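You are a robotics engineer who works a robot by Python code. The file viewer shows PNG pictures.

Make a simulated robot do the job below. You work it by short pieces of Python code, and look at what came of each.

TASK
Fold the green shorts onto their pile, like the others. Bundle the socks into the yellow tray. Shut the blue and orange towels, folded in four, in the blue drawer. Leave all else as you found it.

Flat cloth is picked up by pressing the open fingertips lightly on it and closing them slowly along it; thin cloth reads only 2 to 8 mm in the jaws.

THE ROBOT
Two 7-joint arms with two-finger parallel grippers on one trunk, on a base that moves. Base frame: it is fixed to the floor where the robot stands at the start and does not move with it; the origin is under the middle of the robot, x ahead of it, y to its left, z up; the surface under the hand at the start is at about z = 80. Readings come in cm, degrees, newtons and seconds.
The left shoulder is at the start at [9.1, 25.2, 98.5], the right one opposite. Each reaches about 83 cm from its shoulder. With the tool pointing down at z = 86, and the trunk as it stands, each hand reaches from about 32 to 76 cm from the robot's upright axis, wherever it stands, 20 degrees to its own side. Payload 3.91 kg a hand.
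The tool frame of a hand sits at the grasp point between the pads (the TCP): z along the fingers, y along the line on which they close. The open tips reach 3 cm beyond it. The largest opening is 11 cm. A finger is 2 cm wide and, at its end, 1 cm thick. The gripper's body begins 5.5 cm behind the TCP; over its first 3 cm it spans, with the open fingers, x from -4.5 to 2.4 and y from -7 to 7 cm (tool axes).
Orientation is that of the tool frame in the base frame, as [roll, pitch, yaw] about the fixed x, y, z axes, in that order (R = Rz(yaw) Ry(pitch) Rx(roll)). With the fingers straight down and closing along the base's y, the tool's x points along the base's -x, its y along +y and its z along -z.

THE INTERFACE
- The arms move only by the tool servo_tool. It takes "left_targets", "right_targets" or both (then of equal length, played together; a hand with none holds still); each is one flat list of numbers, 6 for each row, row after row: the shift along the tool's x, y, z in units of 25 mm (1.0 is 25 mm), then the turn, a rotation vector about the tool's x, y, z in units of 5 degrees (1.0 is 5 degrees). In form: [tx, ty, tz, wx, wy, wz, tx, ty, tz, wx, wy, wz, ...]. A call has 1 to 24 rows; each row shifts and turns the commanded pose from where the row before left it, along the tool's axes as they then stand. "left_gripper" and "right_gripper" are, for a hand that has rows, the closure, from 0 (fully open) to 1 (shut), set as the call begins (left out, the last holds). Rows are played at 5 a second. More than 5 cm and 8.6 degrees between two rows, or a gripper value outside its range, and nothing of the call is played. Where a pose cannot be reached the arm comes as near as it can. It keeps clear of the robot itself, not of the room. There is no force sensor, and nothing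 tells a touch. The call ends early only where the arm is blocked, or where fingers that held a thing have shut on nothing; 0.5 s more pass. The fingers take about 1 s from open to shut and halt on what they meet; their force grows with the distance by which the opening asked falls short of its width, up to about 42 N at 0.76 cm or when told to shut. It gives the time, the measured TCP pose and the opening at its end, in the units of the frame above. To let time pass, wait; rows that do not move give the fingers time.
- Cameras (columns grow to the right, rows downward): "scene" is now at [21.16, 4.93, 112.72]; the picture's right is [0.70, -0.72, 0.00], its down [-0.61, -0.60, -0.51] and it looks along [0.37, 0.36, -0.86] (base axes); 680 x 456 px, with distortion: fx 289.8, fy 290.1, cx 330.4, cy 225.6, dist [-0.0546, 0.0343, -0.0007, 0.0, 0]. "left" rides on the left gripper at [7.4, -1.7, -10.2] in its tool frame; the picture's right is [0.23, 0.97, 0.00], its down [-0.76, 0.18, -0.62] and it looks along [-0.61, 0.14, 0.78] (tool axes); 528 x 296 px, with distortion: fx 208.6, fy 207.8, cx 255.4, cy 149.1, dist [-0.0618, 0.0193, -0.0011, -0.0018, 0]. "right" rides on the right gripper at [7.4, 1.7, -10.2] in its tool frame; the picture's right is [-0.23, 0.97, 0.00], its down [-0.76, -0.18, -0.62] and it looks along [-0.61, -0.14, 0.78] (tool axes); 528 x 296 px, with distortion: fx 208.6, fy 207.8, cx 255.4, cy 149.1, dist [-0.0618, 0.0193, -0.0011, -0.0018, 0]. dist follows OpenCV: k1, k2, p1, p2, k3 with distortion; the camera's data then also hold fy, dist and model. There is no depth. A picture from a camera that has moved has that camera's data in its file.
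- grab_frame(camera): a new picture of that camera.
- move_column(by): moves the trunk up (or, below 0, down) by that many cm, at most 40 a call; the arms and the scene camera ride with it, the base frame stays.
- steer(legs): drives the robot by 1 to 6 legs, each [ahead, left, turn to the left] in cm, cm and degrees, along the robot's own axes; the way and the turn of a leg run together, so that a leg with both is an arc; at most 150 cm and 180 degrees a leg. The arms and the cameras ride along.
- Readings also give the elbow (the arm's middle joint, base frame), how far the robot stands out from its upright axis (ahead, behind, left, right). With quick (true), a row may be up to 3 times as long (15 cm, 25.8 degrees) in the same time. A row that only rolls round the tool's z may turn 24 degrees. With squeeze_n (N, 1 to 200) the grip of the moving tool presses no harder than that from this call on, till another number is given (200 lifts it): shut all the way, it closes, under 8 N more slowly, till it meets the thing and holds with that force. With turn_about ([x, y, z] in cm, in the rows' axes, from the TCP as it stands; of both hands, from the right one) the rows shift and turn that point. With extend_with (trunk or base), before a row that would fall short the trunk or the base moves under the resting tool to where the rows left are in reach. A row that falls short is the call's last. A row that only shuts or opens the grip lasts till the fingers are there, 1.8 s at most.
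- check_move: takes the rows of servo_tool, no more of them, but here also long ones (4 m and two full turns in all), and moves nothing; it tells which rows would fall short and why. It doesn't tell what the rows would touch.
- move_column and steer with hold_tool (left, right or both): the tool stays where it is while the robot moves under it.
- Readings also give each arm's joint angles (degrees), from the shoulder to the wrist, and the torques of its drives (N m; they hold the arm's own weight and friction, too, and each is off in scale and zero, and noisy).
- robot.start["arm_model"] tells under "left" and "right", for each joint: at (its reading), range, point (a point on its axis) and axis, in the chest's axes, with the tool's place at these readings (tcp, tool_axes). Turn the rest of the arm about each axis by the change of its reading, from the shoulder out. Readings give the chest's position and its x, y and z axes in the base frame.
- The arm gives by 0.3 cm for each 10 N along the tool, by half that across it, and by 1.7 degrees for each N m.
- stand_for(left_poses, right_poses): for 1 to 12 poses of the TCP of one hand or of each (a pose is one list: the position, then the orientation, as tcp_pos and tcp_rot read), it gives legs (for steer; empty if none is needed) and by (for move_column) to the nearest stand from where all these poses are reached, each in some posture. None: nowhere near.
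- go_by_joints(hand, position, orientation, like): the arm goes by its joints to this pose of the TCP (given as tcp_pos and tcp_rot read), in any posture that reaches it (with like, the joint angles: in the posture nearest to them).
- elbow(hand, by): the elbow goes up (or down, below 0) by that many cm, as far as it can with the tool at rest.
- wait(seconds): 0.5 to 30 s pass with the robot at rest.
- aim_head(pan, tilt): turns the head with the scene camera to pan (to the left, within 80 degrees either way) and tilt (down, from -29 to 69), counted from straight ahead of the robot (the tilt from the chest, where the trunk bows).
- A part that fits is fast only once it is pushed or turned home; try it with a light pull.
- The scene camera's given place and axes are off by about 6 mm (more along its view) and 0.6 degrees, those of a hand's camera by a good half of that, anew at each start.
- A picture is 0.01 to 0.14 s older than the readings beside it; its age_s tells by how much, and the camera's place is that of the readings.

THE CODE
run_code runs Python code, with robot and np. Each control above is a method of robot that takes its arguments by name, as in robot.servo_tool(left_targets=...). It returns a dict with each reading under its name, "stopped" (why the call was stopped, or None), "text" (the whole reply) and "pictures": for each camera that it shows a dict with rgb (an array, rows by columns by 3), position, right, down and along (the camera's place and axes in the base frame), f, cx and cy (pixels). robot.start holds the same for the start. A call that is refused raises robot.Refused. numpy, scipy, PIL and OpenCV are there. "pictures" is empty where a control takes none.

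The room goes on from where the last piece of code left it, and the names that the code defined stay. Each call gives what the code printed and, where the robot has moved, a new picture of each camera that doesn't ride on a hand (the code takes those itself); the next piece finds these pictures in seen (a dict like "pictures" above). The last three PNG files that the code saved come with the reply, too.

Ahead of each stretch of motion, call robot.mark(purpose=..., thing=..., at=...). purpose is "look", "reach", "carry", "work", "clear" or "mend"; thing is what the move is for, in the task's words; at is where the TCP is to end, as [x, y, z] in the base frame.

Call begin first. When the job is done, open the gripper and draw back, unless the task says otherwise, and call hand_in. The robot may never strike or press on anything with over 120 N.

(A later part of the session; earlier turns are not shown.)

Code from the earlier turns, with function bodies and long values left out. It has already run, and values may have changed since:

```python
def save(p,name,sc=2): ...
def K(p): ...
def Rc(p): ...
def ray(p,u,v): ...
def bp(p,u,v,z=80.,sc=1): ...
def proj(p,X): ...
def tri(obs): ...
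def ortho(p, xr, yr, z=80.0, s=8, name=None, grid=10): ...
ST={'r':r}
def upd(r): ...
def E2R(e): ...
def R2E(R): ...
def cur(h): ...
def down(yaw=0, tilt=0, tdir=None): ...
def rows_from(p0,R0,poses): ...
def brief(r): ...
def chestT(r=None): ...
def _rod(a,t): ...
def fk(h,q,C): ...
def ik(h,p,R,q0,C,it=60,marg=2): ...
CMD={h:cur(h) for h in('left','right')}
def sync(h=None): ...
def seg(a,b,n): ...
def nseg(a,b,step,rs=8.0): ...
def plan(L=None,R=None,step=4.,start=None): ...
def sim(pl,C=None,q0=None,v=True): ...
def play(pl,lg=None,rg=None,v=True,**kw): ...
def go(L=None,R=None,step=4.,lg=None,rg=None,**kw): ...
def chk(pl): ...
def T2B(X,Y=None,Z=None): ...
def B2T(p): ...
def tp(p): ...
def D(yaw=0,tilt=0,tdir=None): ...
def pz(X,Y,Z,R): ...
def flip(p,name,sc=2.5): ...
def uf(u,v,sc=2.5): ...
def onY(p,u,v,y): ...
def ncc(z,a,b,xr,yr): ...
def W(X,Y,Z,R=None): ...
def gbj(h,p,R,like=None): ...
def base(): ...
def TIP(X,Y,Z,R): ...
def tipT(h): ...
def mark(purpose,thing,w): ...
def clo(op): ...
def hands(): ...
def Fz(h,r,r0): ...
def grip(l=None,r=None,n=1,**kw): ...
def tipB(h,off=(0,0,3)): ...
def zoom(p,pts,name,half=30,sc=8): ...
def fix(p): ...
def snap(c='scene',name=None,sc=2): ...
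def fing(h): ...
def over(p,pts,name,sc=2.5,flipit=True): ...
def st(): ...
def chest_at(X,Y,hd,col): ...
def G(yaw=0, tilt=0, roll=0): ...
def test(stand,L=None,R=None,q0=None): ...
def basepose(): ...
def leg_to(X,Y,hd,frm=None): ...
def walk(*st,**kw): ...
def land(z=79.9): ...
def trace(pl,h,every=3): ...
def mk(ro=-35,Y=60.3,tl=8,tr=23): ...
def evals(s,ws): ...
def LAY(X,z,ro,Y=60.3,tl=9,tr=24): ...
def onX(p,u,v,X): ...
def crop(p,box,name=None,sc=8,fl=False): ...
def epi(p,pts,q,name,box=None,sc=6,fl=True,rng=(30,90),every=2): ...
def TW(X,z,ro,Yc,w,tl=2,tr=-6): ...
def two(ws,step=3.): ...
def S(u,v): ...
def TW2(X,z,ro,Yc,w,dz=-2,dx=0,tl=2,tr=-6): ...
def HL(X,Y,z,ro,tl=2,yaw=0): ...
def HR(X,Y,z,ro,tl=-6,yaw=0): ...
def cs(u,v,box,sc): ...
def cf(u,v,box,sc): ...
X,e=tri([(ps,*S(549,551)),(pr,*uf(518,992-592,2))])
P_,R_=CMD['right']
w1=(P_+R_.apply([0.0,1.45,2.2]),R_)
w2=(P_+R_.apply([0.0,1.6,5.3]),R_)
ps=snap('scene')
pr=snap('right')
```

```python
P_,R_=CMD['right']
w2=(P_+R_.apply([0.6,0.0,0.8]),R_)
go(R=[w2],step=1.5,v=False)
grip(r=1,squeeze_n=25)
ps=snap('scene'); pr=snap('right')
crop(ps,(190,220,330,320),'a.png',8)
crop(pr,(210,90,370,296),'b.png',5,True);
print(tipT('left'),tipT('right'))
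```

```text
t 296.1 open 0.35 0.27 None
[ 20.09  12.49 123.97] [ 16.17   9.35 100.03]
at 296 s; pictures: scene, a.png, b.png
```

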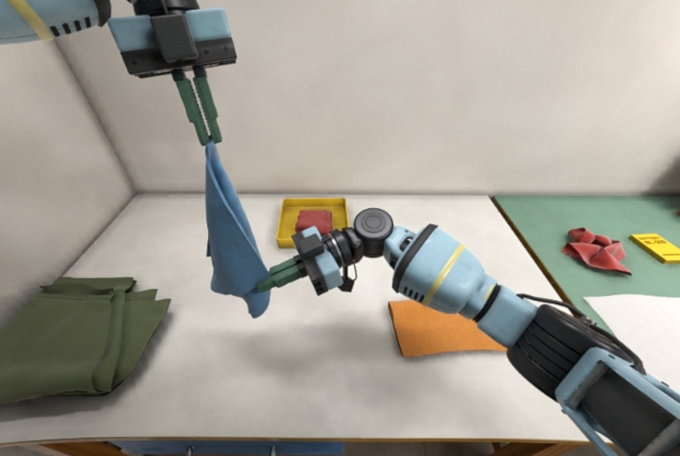

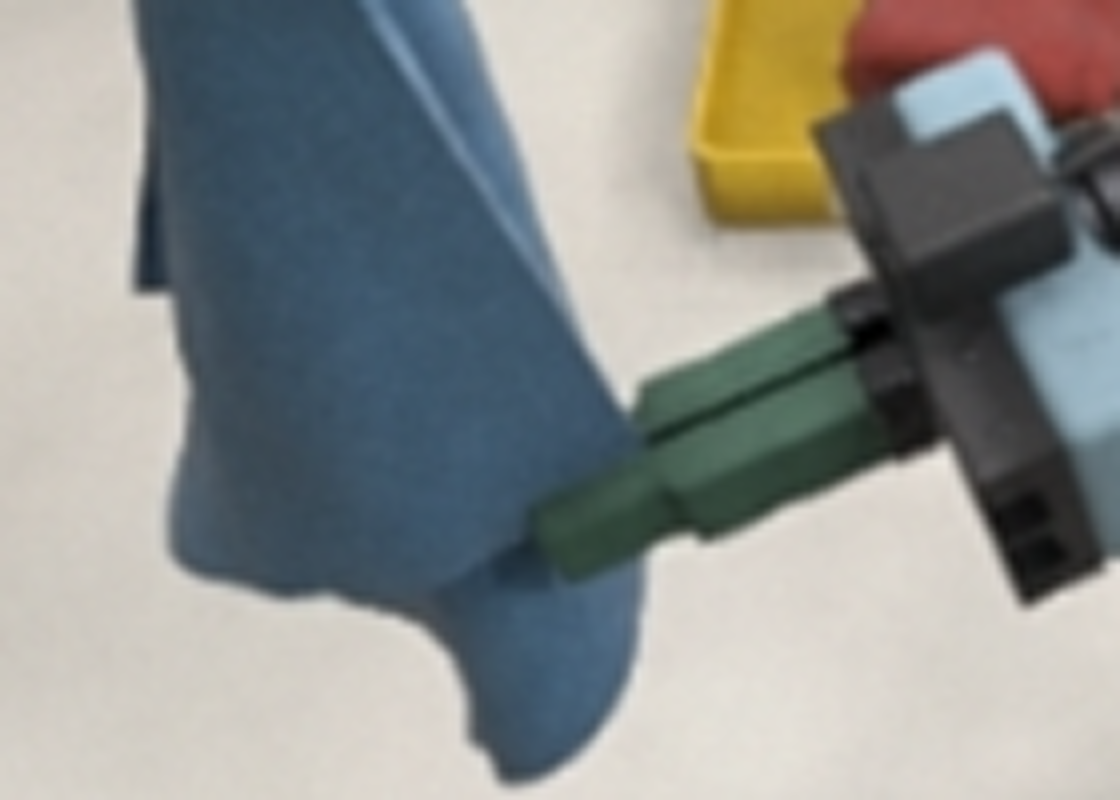

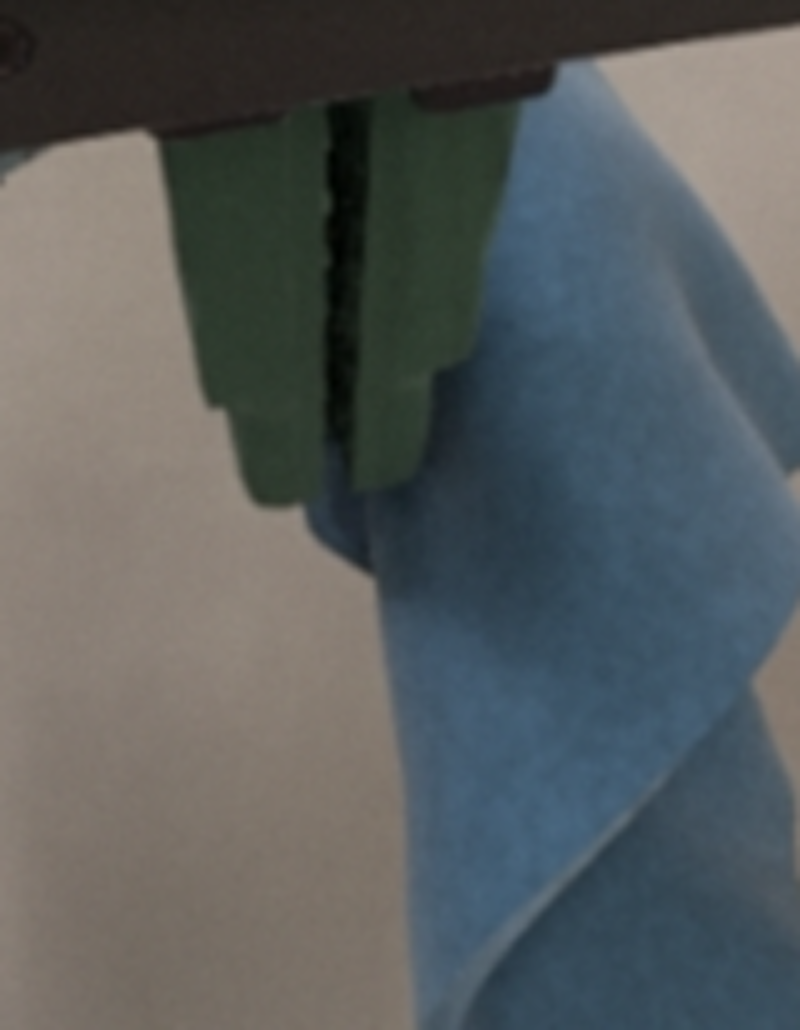

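```python
Yc=8
ws=[(TIP(17,17,121,G(-135,20,3)),TIP(15,5,104.5,G(105,58))),
    (TIP(14,19,116,G(-110,24,0)),TIP(13,0,108.5,G(97,32))),
    (TIP(11,Yc+11.3,111.5,G(-90,28,0)),TIP(11,Yc-11.3,110.5,G(90,8)))]
pl=two(ws,3.)
print(len(pl['left'])); chk(pl)
for a,b in zip(pl['left'],pl['right']):
    ta=a[0]+3*a[1].apply([0,0,1]); tb=b[0]+3*b[1].apply([0,0,1]); print(round(np.linalg.norm(ta-tb),1),end=' ')
print()
```

```text
11
every row is in reach
22.5 21.2 20.5 19.9 19.6 19.8 20.5 20.7 21.2 21.8 22.6 
at 298 s; pictures: scene
```

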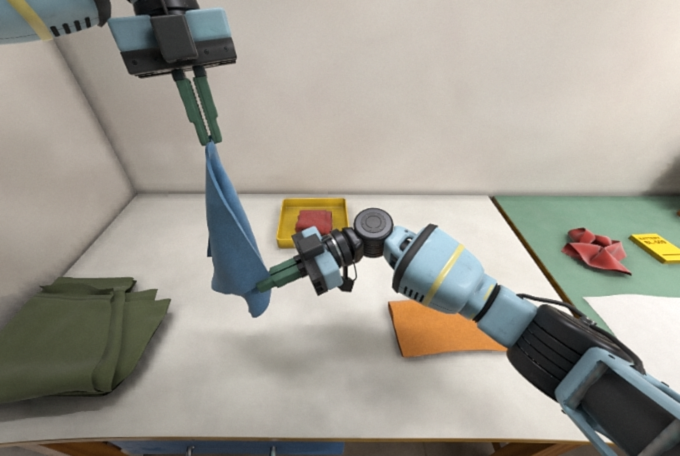

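```python
mark('work','blue towel',ws[-1][1])
play(pl); robot.wait(seconds=0.8)
ps=snap('scene','s.png'); hands();
```

```text
left [42.59, 33.23, 114.14] [179.9, 28.1, 105.2] open 0.38 err [ 0.09 -0.05 -0.01] q [130.8, 65.0, -98.4, 117.0, 121.4, -74.3, -39.6]
right [49.15, 9.66, 113.43] [179.9, 8.0, -74.7] open 0.27 err [ 0.12 -0.08 -0.04] q [123.3, 21.0, -87.2, 104.6, 106.4, -86.3, -5.5]
at 302 s; pictures: scene, s.png, h.png
```

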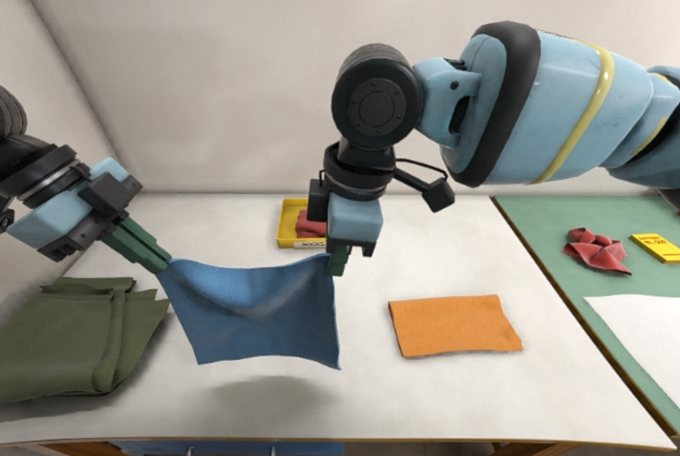

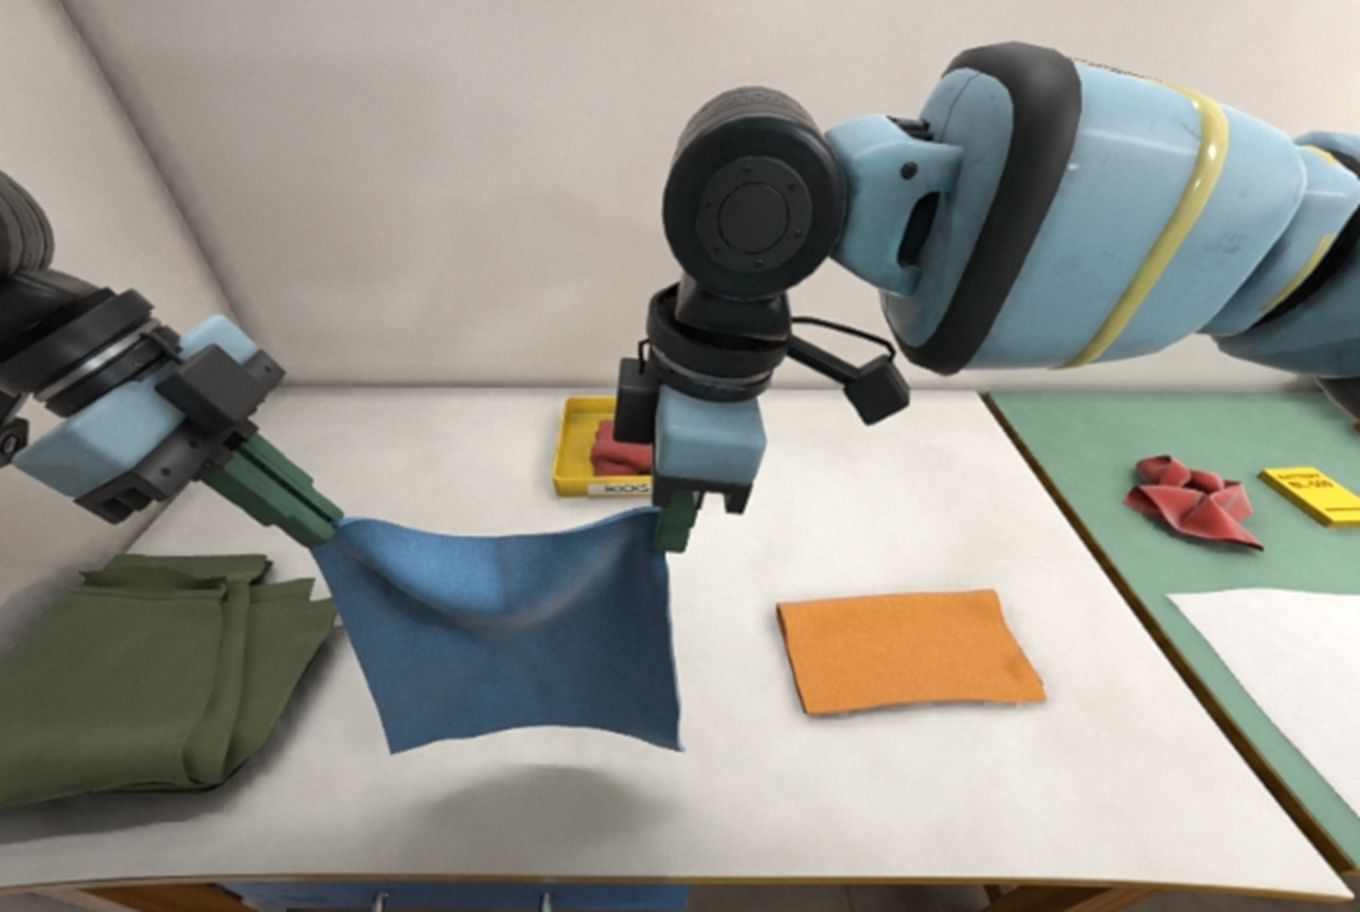

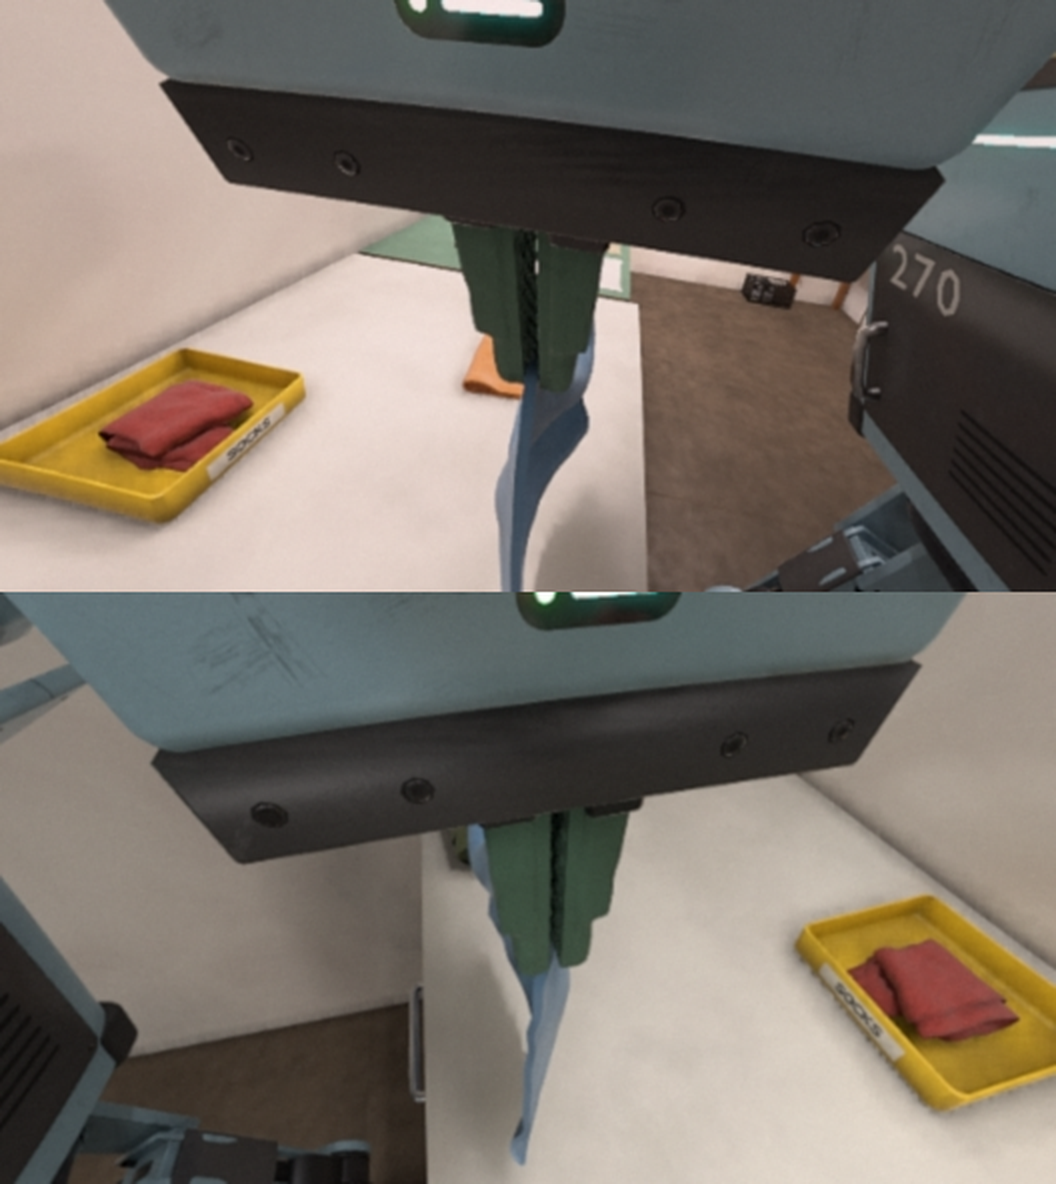

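```python
for uv in [(392,752),(683,750),(540,727),(343,518),(656,508),(500,537),(312,548),(670,552)]:
    try: print(uv,onX(ps,*S(*uv),10.7))
    except Exception as e: print(e)
pr=snap('right')
X,e=tri([(ps,*S(683,750)),(pr,*uf(522,1163-592,2))]); print(B2T(X),e)
print(tipT('left'),tipT('right'))
crop(ps,(140,235,360,390),'a.png',5);
```

```text
(392, 752) [10.7  24.95 78.46]
(683, 750) [10.7  -4.65 79.14]
(540, 727) [10.7   9.01 84.42]
(343, 518) [ 10.7   17.28 113.25]
(656, 508) [ 10.7   -2.06 114.16]
(500, 537) [ 10.7    7.81 111.54]
(312, 548) [ 10.7   20.37 110.39]
(670, 552) [ 10.7   -2.95 110.07]
[ 8.2  -4.22 85.61] [array([-0.9, -0.6]), array([ 0.4, -1.4])]
[ 11.07  19.23 111.49] [ 11.09  -3.41 110.46]
at 304 s; pictures: a.png
```

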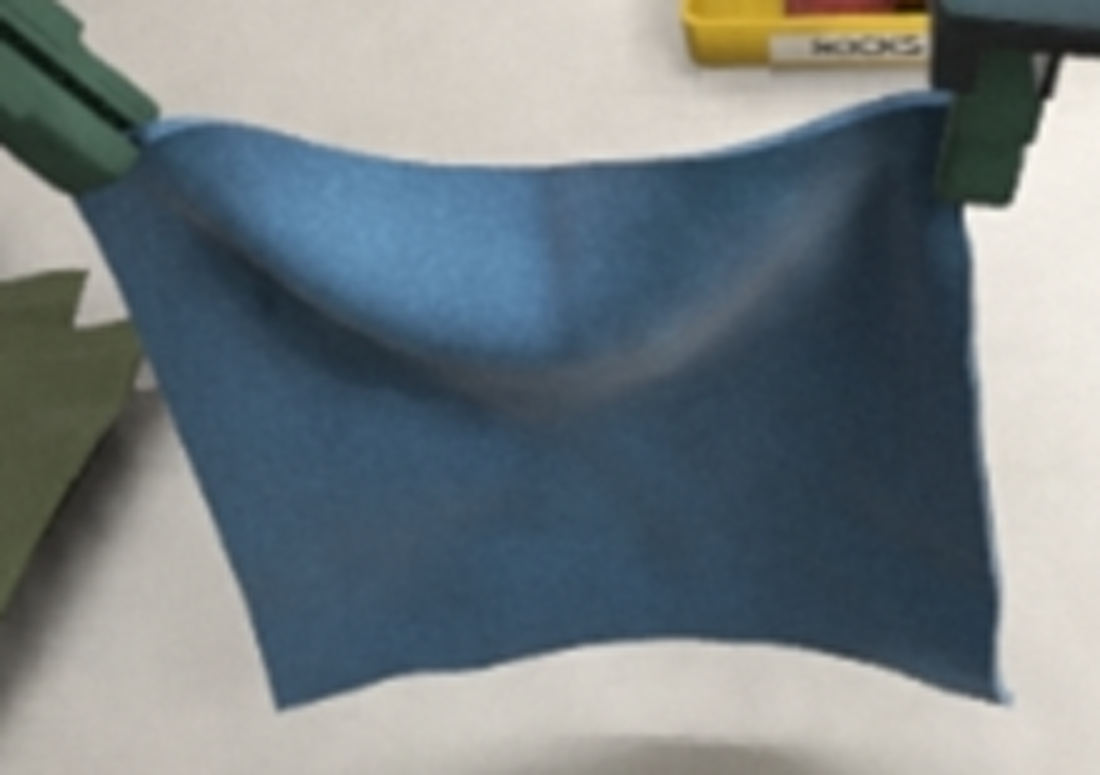

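```python
Yc=5.5
def BW(X,z,ro=0,w=23.8,dz=1.0,tl=22,tr=8,Y=None,dx=0):
    Y=Yc if Y is None else Y
    return HL(X+dx,Y+w/2,z+dz,ro,tl),HR(X,Y-w/2,z,ro,tr)
ws=[BW(12,109,0,23.6,Y=6.3,tl=25),BW(14.5,106),BW(18,102.8),BW(22.5,99),BW(27,95.5),BW(31,92.5)]
pl=two(ws,2.2); print(len(pl['left'])); chk(pl); trace(pl,'left',4)
back=[BW(25,92.5,15),BW(19,88.5,35),BW(14,82.3,50)]
p2=two(ws+back,3); chk(p2)
```

```text
16
every row is in reach
0 0.0 [131.  63. -99. 117. 120. -74. -38.] elb [ -9.  51. 127.] wr [ 11.  29. 130.]
4 0.0 [ 126.   55. -103.  110.  114.  -71.  -39.] elb [ -5.  49. 127.] wr [ 16.  26. 126.]
8 0.0 [ 120.   49. -104.   98.  113.  -68.  -47.] elb [ -2.  46. 125.] wr [ 21.  26. 122.]
12 0.0 [ 113.   40. -104.   80.  114.  -66.  -57.] elb [  2.  42. 122.] wr [ 27.  26. 117.]
15 0.0 [ 108.   33. -103.   65.  116.  -67.  -65.] elb [  4.  39. 120.] wr [ 31.  26. 114.]
every row is in reach
at 304 s; pictures: scene
```

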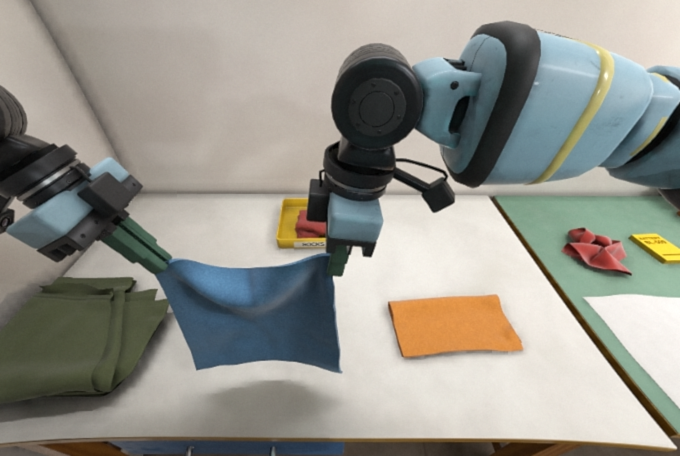

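```python
mark('work','blue towel',ws[-1][1])
play(pl)
ps=snap('scene','s.png'); hands(); ortho(tp(ps),(0,45),(-20,30),80,16,'o.png',5);
```

```text
left [62.41, 36.53, 96.22] [-179.9, 22.1, 105.4] open 0.38 err [ 0.05  0.01 -0.06] q [107.7, 33.3, -102.5, 65.0, 115.4, -67.6, -64.8]
right [69.18, 12.1, 95.37] [179.9, 7.8, -74.5] open 0.27 err [ 0.05  0.   -0.1 ] q [103.6, 7.8, -94.3, 52.9, 95.0, -77.8, -45.7]
at 308 s; pictures: scene, s.png, h.png, o.png
```

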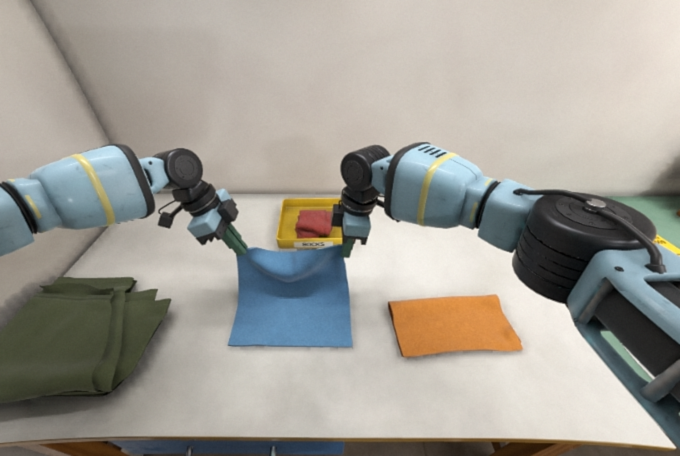

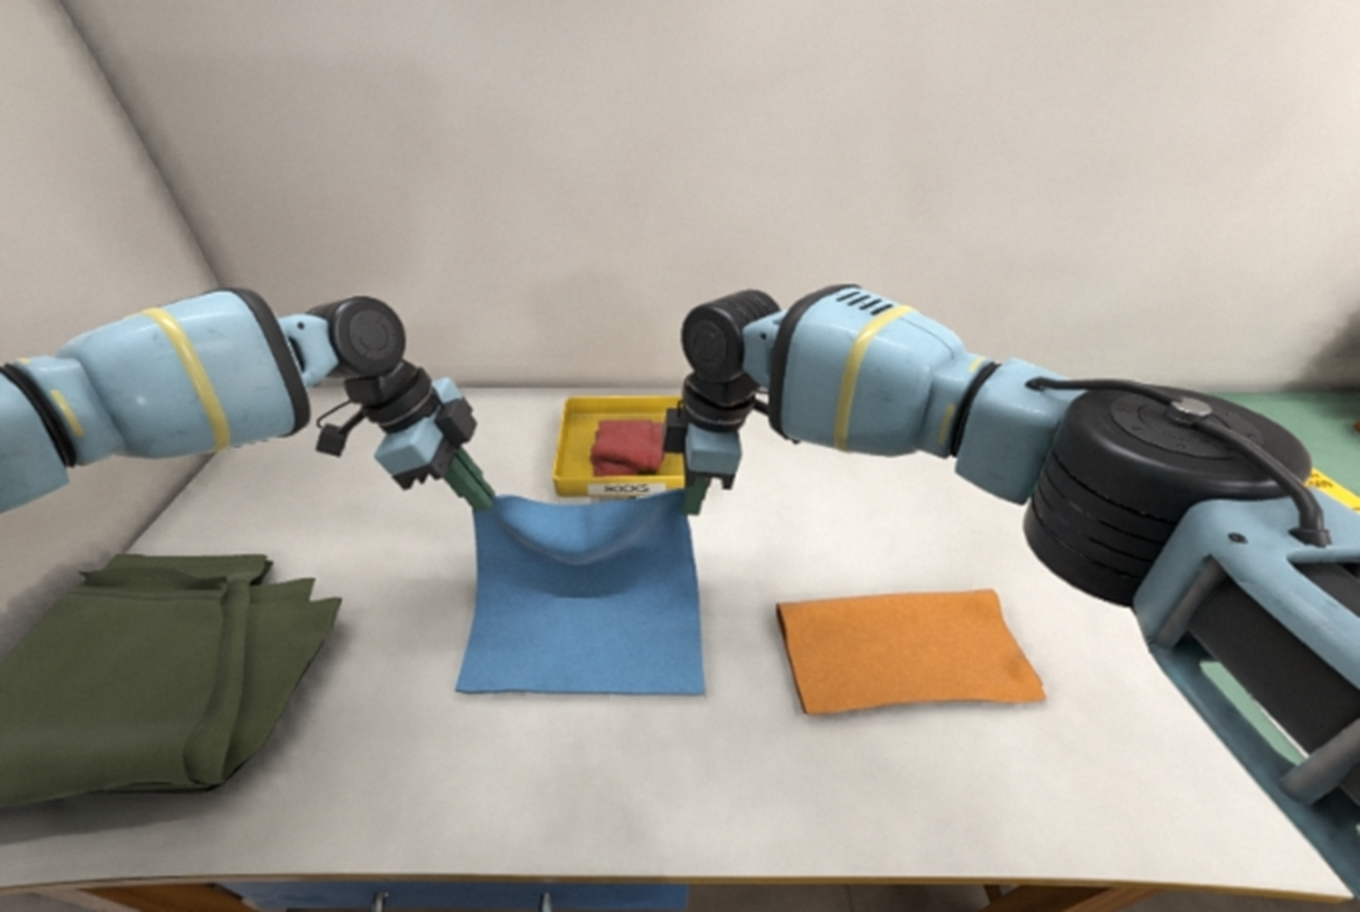

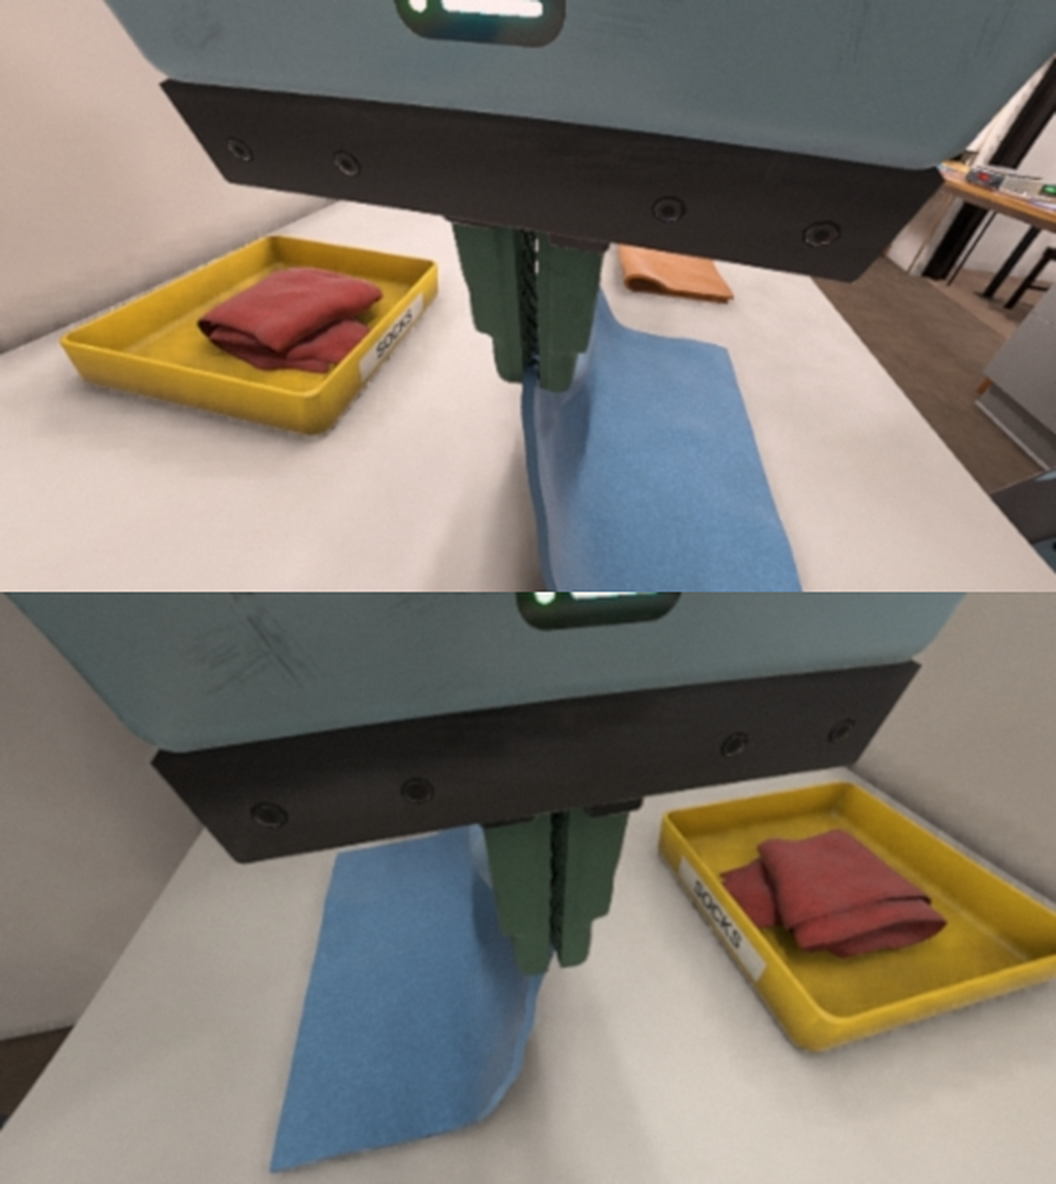

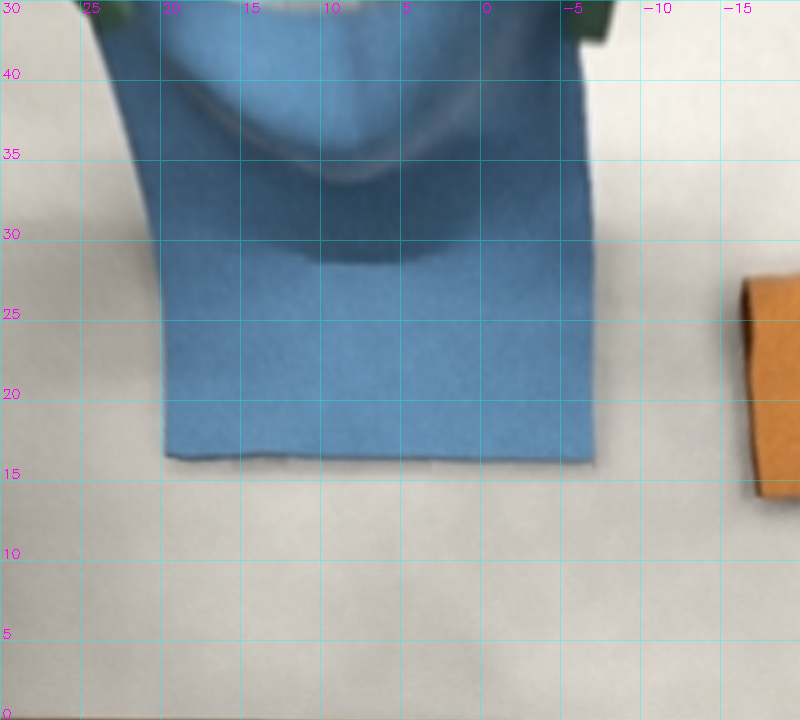

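```python
back=[BW(26.5,92.5,15,24.3,1.0,22,8,5.7,-0.3),BW(21.5,88.5,35,24.8,0.7,22,8,5.9,-0.8),BW(19,84.8,46,25,0.5,22,8,6,-1.1),BW(18.4,82.3,50,25,0.3,22,8,6,-1.2)]
pl=two(back,2.2)
mark('work','blue towel',back[-1][1])
play(pl)
ps=snap('scene','s.png'); hands(); ortho(tp(ps),(0,45),(-20,30),80,16,'o.png',5);
```

```text
left [46.79, 33.39, 84.37] [128.1, 13.8, 88.2] open 0.38 err [ 0.08  0.07 -0.02] q [76.1, 61.9, -102.1, 120.0, -7.9, -36.1, 10.5]
right [54.86, 8.03, 84.15] [-130.1, 5.0, -68.3] open 0.27 err [ 0.04  0.   -0.06] q [92.1, 21.0, -118.7, 111.8, 8.1, -75.1, 26.1]
at 312 s; pictures: scene, s.png, h.png, o.png
```

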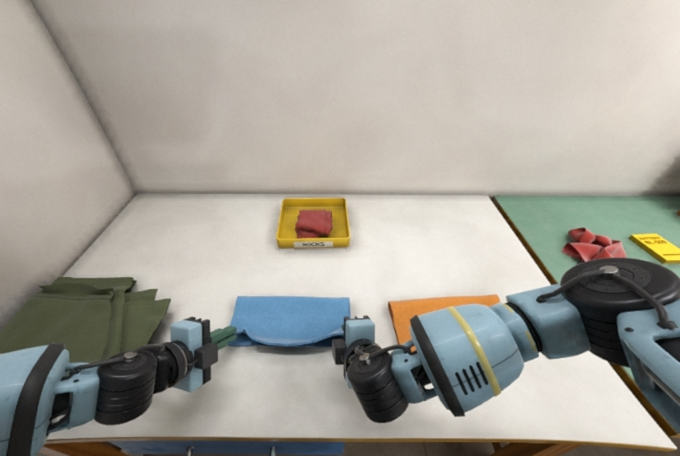

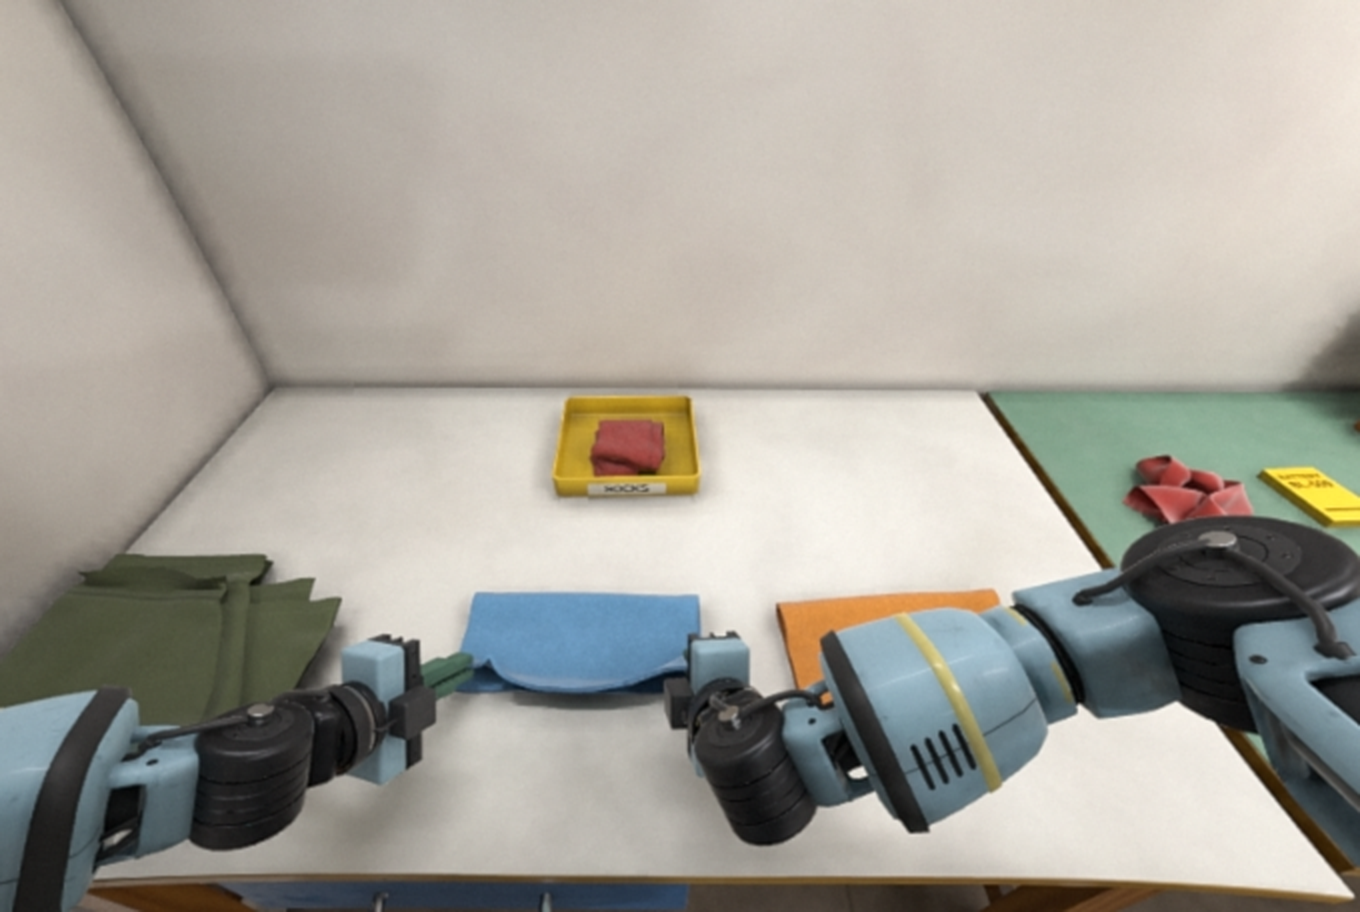

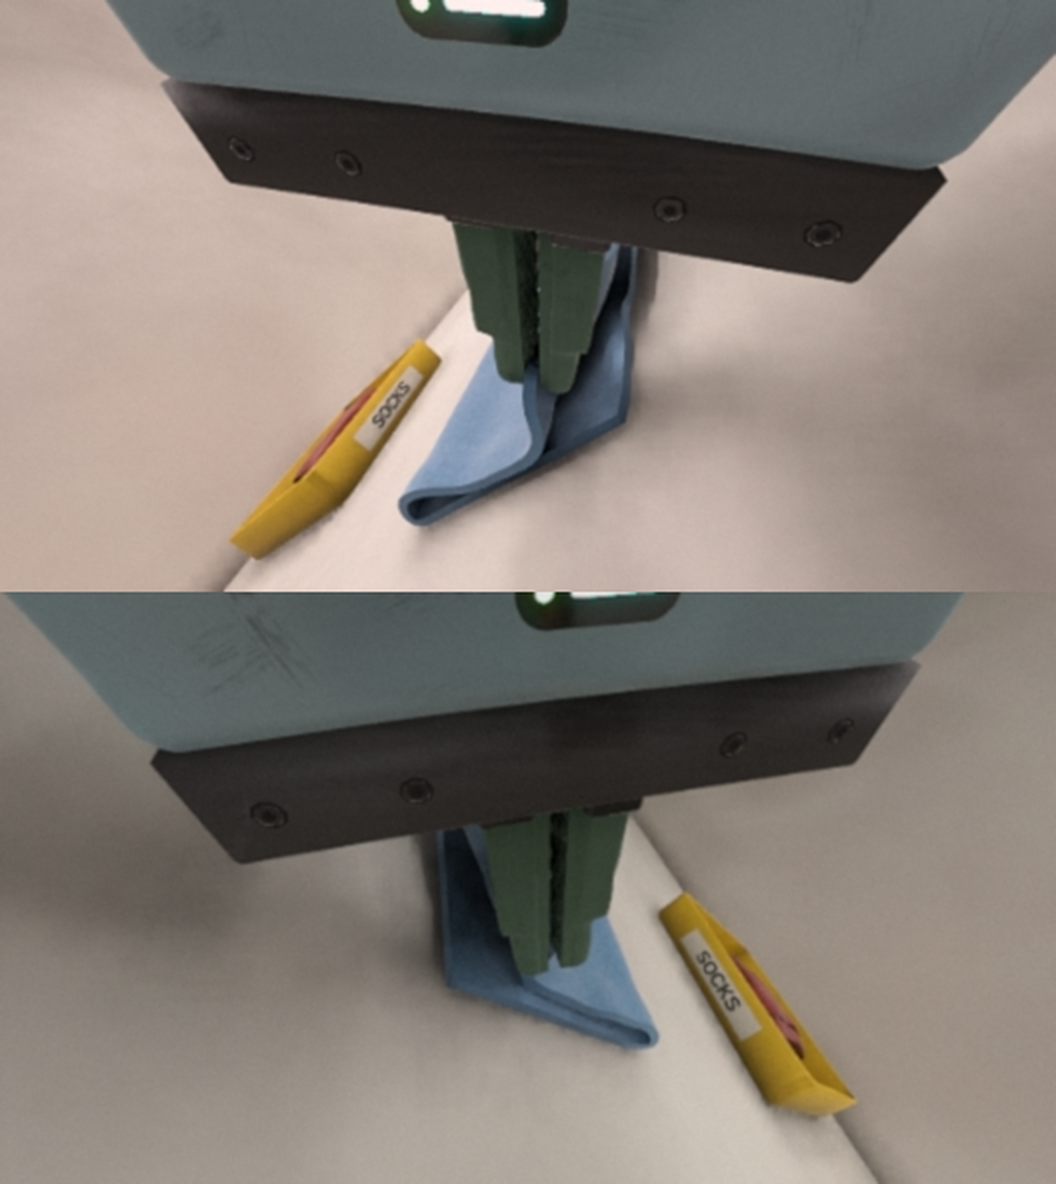

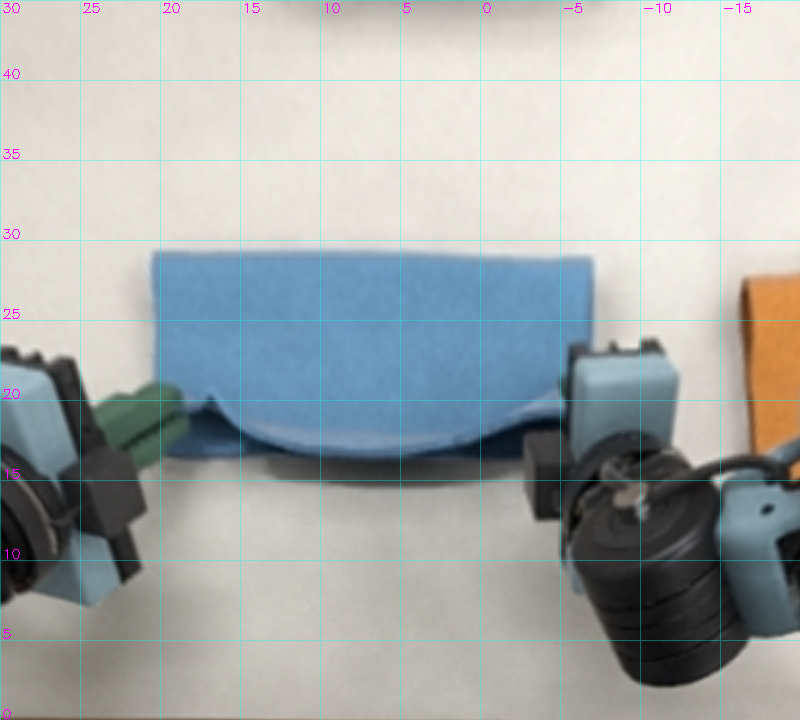

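```python
ws=[BW(22,86.5,40,25,0.8,22,8,6,-0.8),BW(27,89.3,24,25,1.2,22,8,6,-0.2),BW(30.5,88.8,20,25,1.2,22,8,6,0),
    BW(27,86.3,34,25,0.9,22,8,6,-0.5),BW(22.5,83.8,46,25,0.5,22,8,6,-1.0),BW(19.0,82.3,50,25,0.3,22,8,6,-1.3)]
pl=two(ws,2.4); print(len(pl['left']))
mark('mend','blue towel',ws[-1][1])
play(pl)
ps=snap('scene'); hands(); ortho(tp(ps),(0,45),(-20,30),80,16,'o.png',5);
```

```text
17
left [47.37, 33.46, 84.39] [128.2, 13.8, 88.5] open 0.38 err [0.17 0.01 0.  ] q [73.9, 61.6, -98.8, 119.1, -5.9, -35.9, 7.9]
right [55.41, 8.19, 84.22] [-129.7, 5.1, -68.2] open 0.27 err [0.01 0.   0.01] q [92.4, 20.9, -118.8, 111.0, 7.9, -74.3, 26.3]
at 316 s; pictures: scene, h.png, o.png
```

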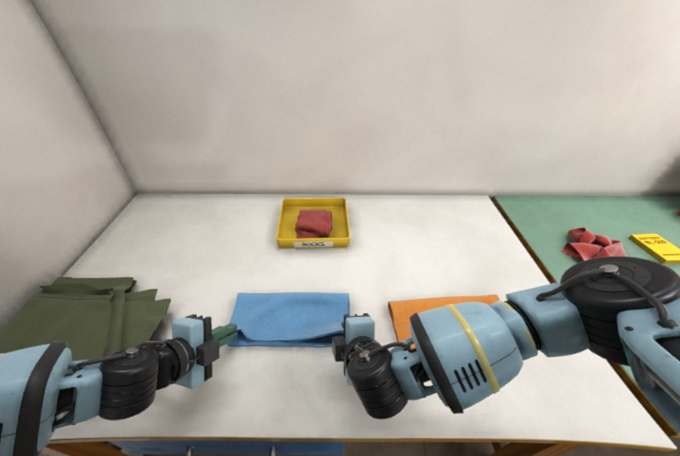

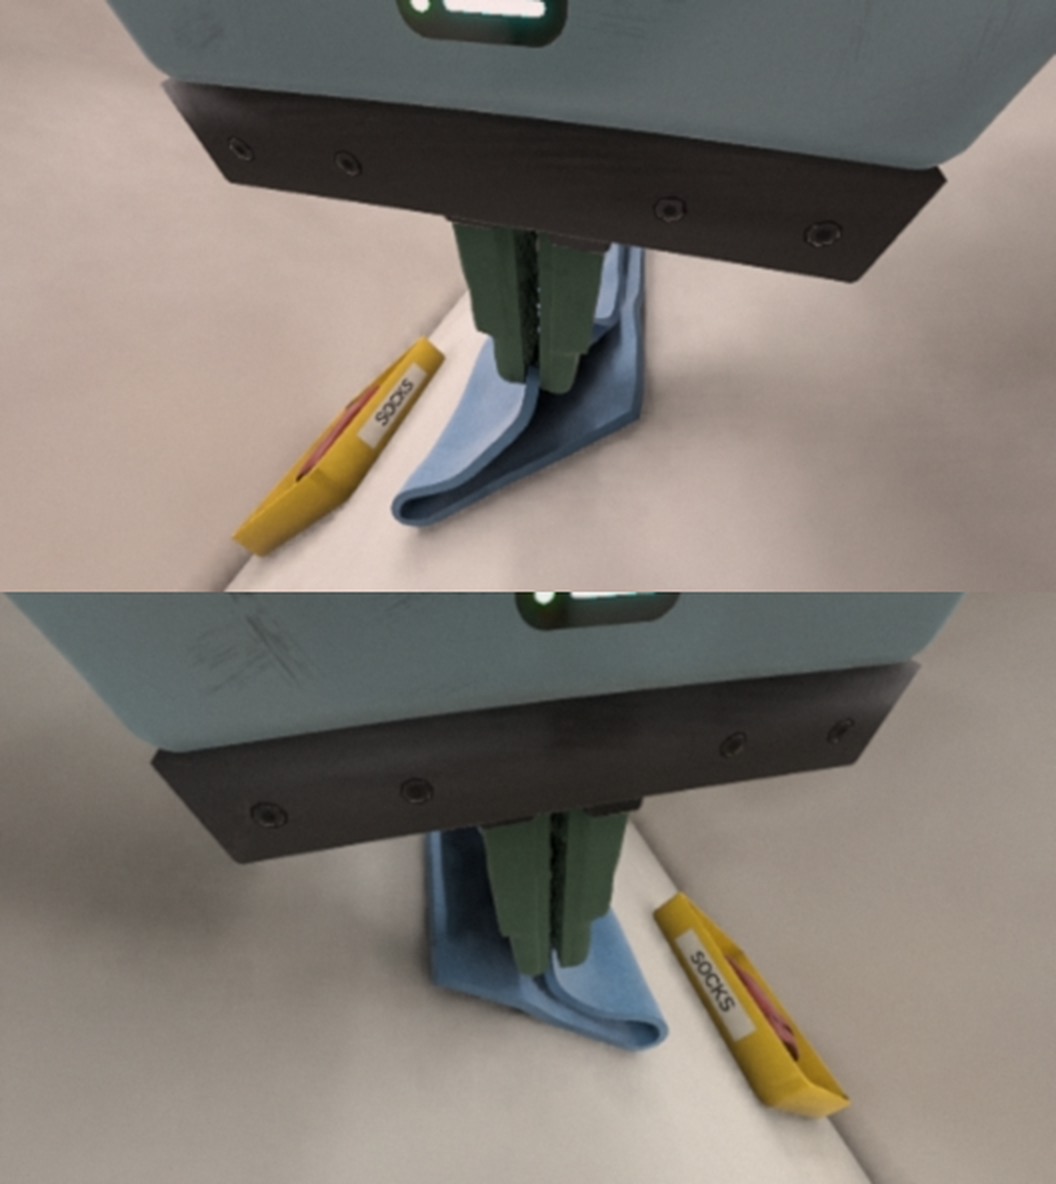

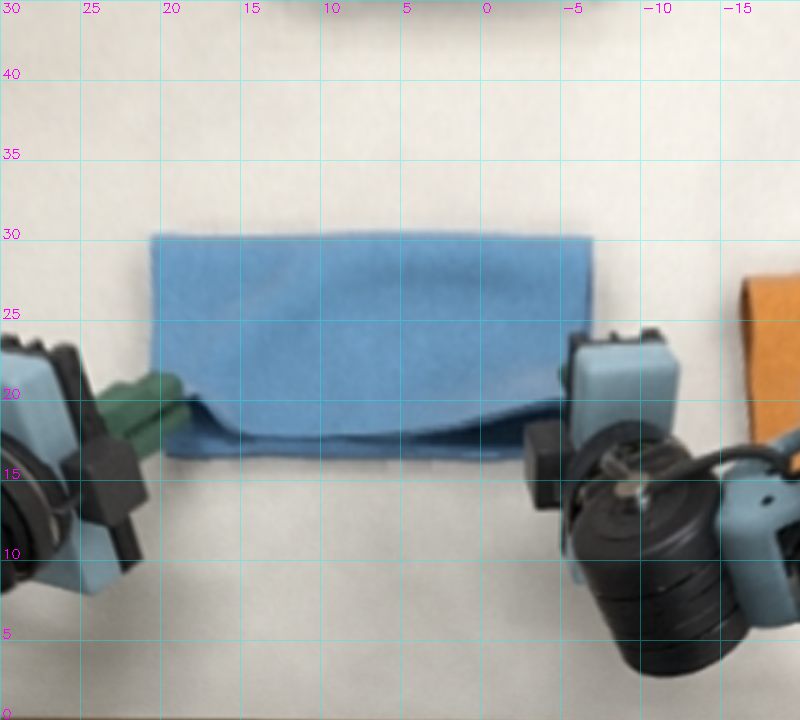

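```python
w1=(HL(15.2,20.6,83.6,50,22),HR(16.2,-8.6,83.6,50,8))
w2=(HL(11,22,90,40,15),HR(12,-12,90,40,8))
mark('clear','blue towel',w2[1])
grip(clo(2.2),clo(2.2))
play(two([w1,w2],2.5))
ps=snap('scene','s.png'); hands(); ortho(tp(ps),(-10,45),(-50,45),80,10,'o.png',5);
print(ST['r']['text'])
```

```text
t 316.3 open 2.16 2.16 None
left [40.3, 34.7, 92.2] [138.9, 11.6, 95.9] open 2.16 err [ 0.14 -0.07 -0.02] q [85.0, 74.3, -99.9, 139.8, 20.4, -50.8, -5.7]
right [50.5, 1.11, 92.28] [-139.7, 5.9, -69.2] open 2.16 err [ 0.02 -0.    0.  ] q [102.0, 34.3, -115.3, 134.6, 23.9, -79.4, 21.7]
time: 318.6
left_tcp_pos: [40.3, 34.7, 92.2]
left_tcp_rot: [138.9, 11.6, 95.9]
left_opening: 2.16
left_joint angles: [85.0, 74.3, -99.9, 139.8, 20.4, -50.8, -5.7]
left_joint torques: [8.08, 2.71, 6.59, 3.47, -0.52, 0.25, 0.08]
left_elbow: [8.59, 58.71, 115.7]
right_tcp_pos: [50.5, 1.11, 92.28]
right_tcp_rot: [-139.7, 5.9, -69.2]
right_opening: 2.16
right_joint angles: [102.0, 34.3, -115.3, 134.6, 23.9, -79.4, 21.7]
right_joint torques: [17.11, 0.31, 6.54, 3.03, -1.08, -0.1, 0.01]
right_elbow: [51.9, -31.2, 116.5]
left joints allow a turn about the tool's z of: [190.0, -190.0]
right joints allow a turn about the tool's z of: [240.0, -230.0]
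trunk travel left (down, up): [-46.4, 5.1]
robot x, y, heading: [9.43, 0.46, 15.3]
stands out: [43.0, 28.0, 63.0, 49.0]
chest position: [11.39, 0.9, 121.51]
chest axes: [[0.9158, 0.2519, -0.3129], [-0.2653, 0.9642, 0.0], [0.3017, 0.083, 0.9498]]
head pan, tilt: [0.0, 39.9]
at 319 s; pictures: scene, s.png, h.png, o.png
```

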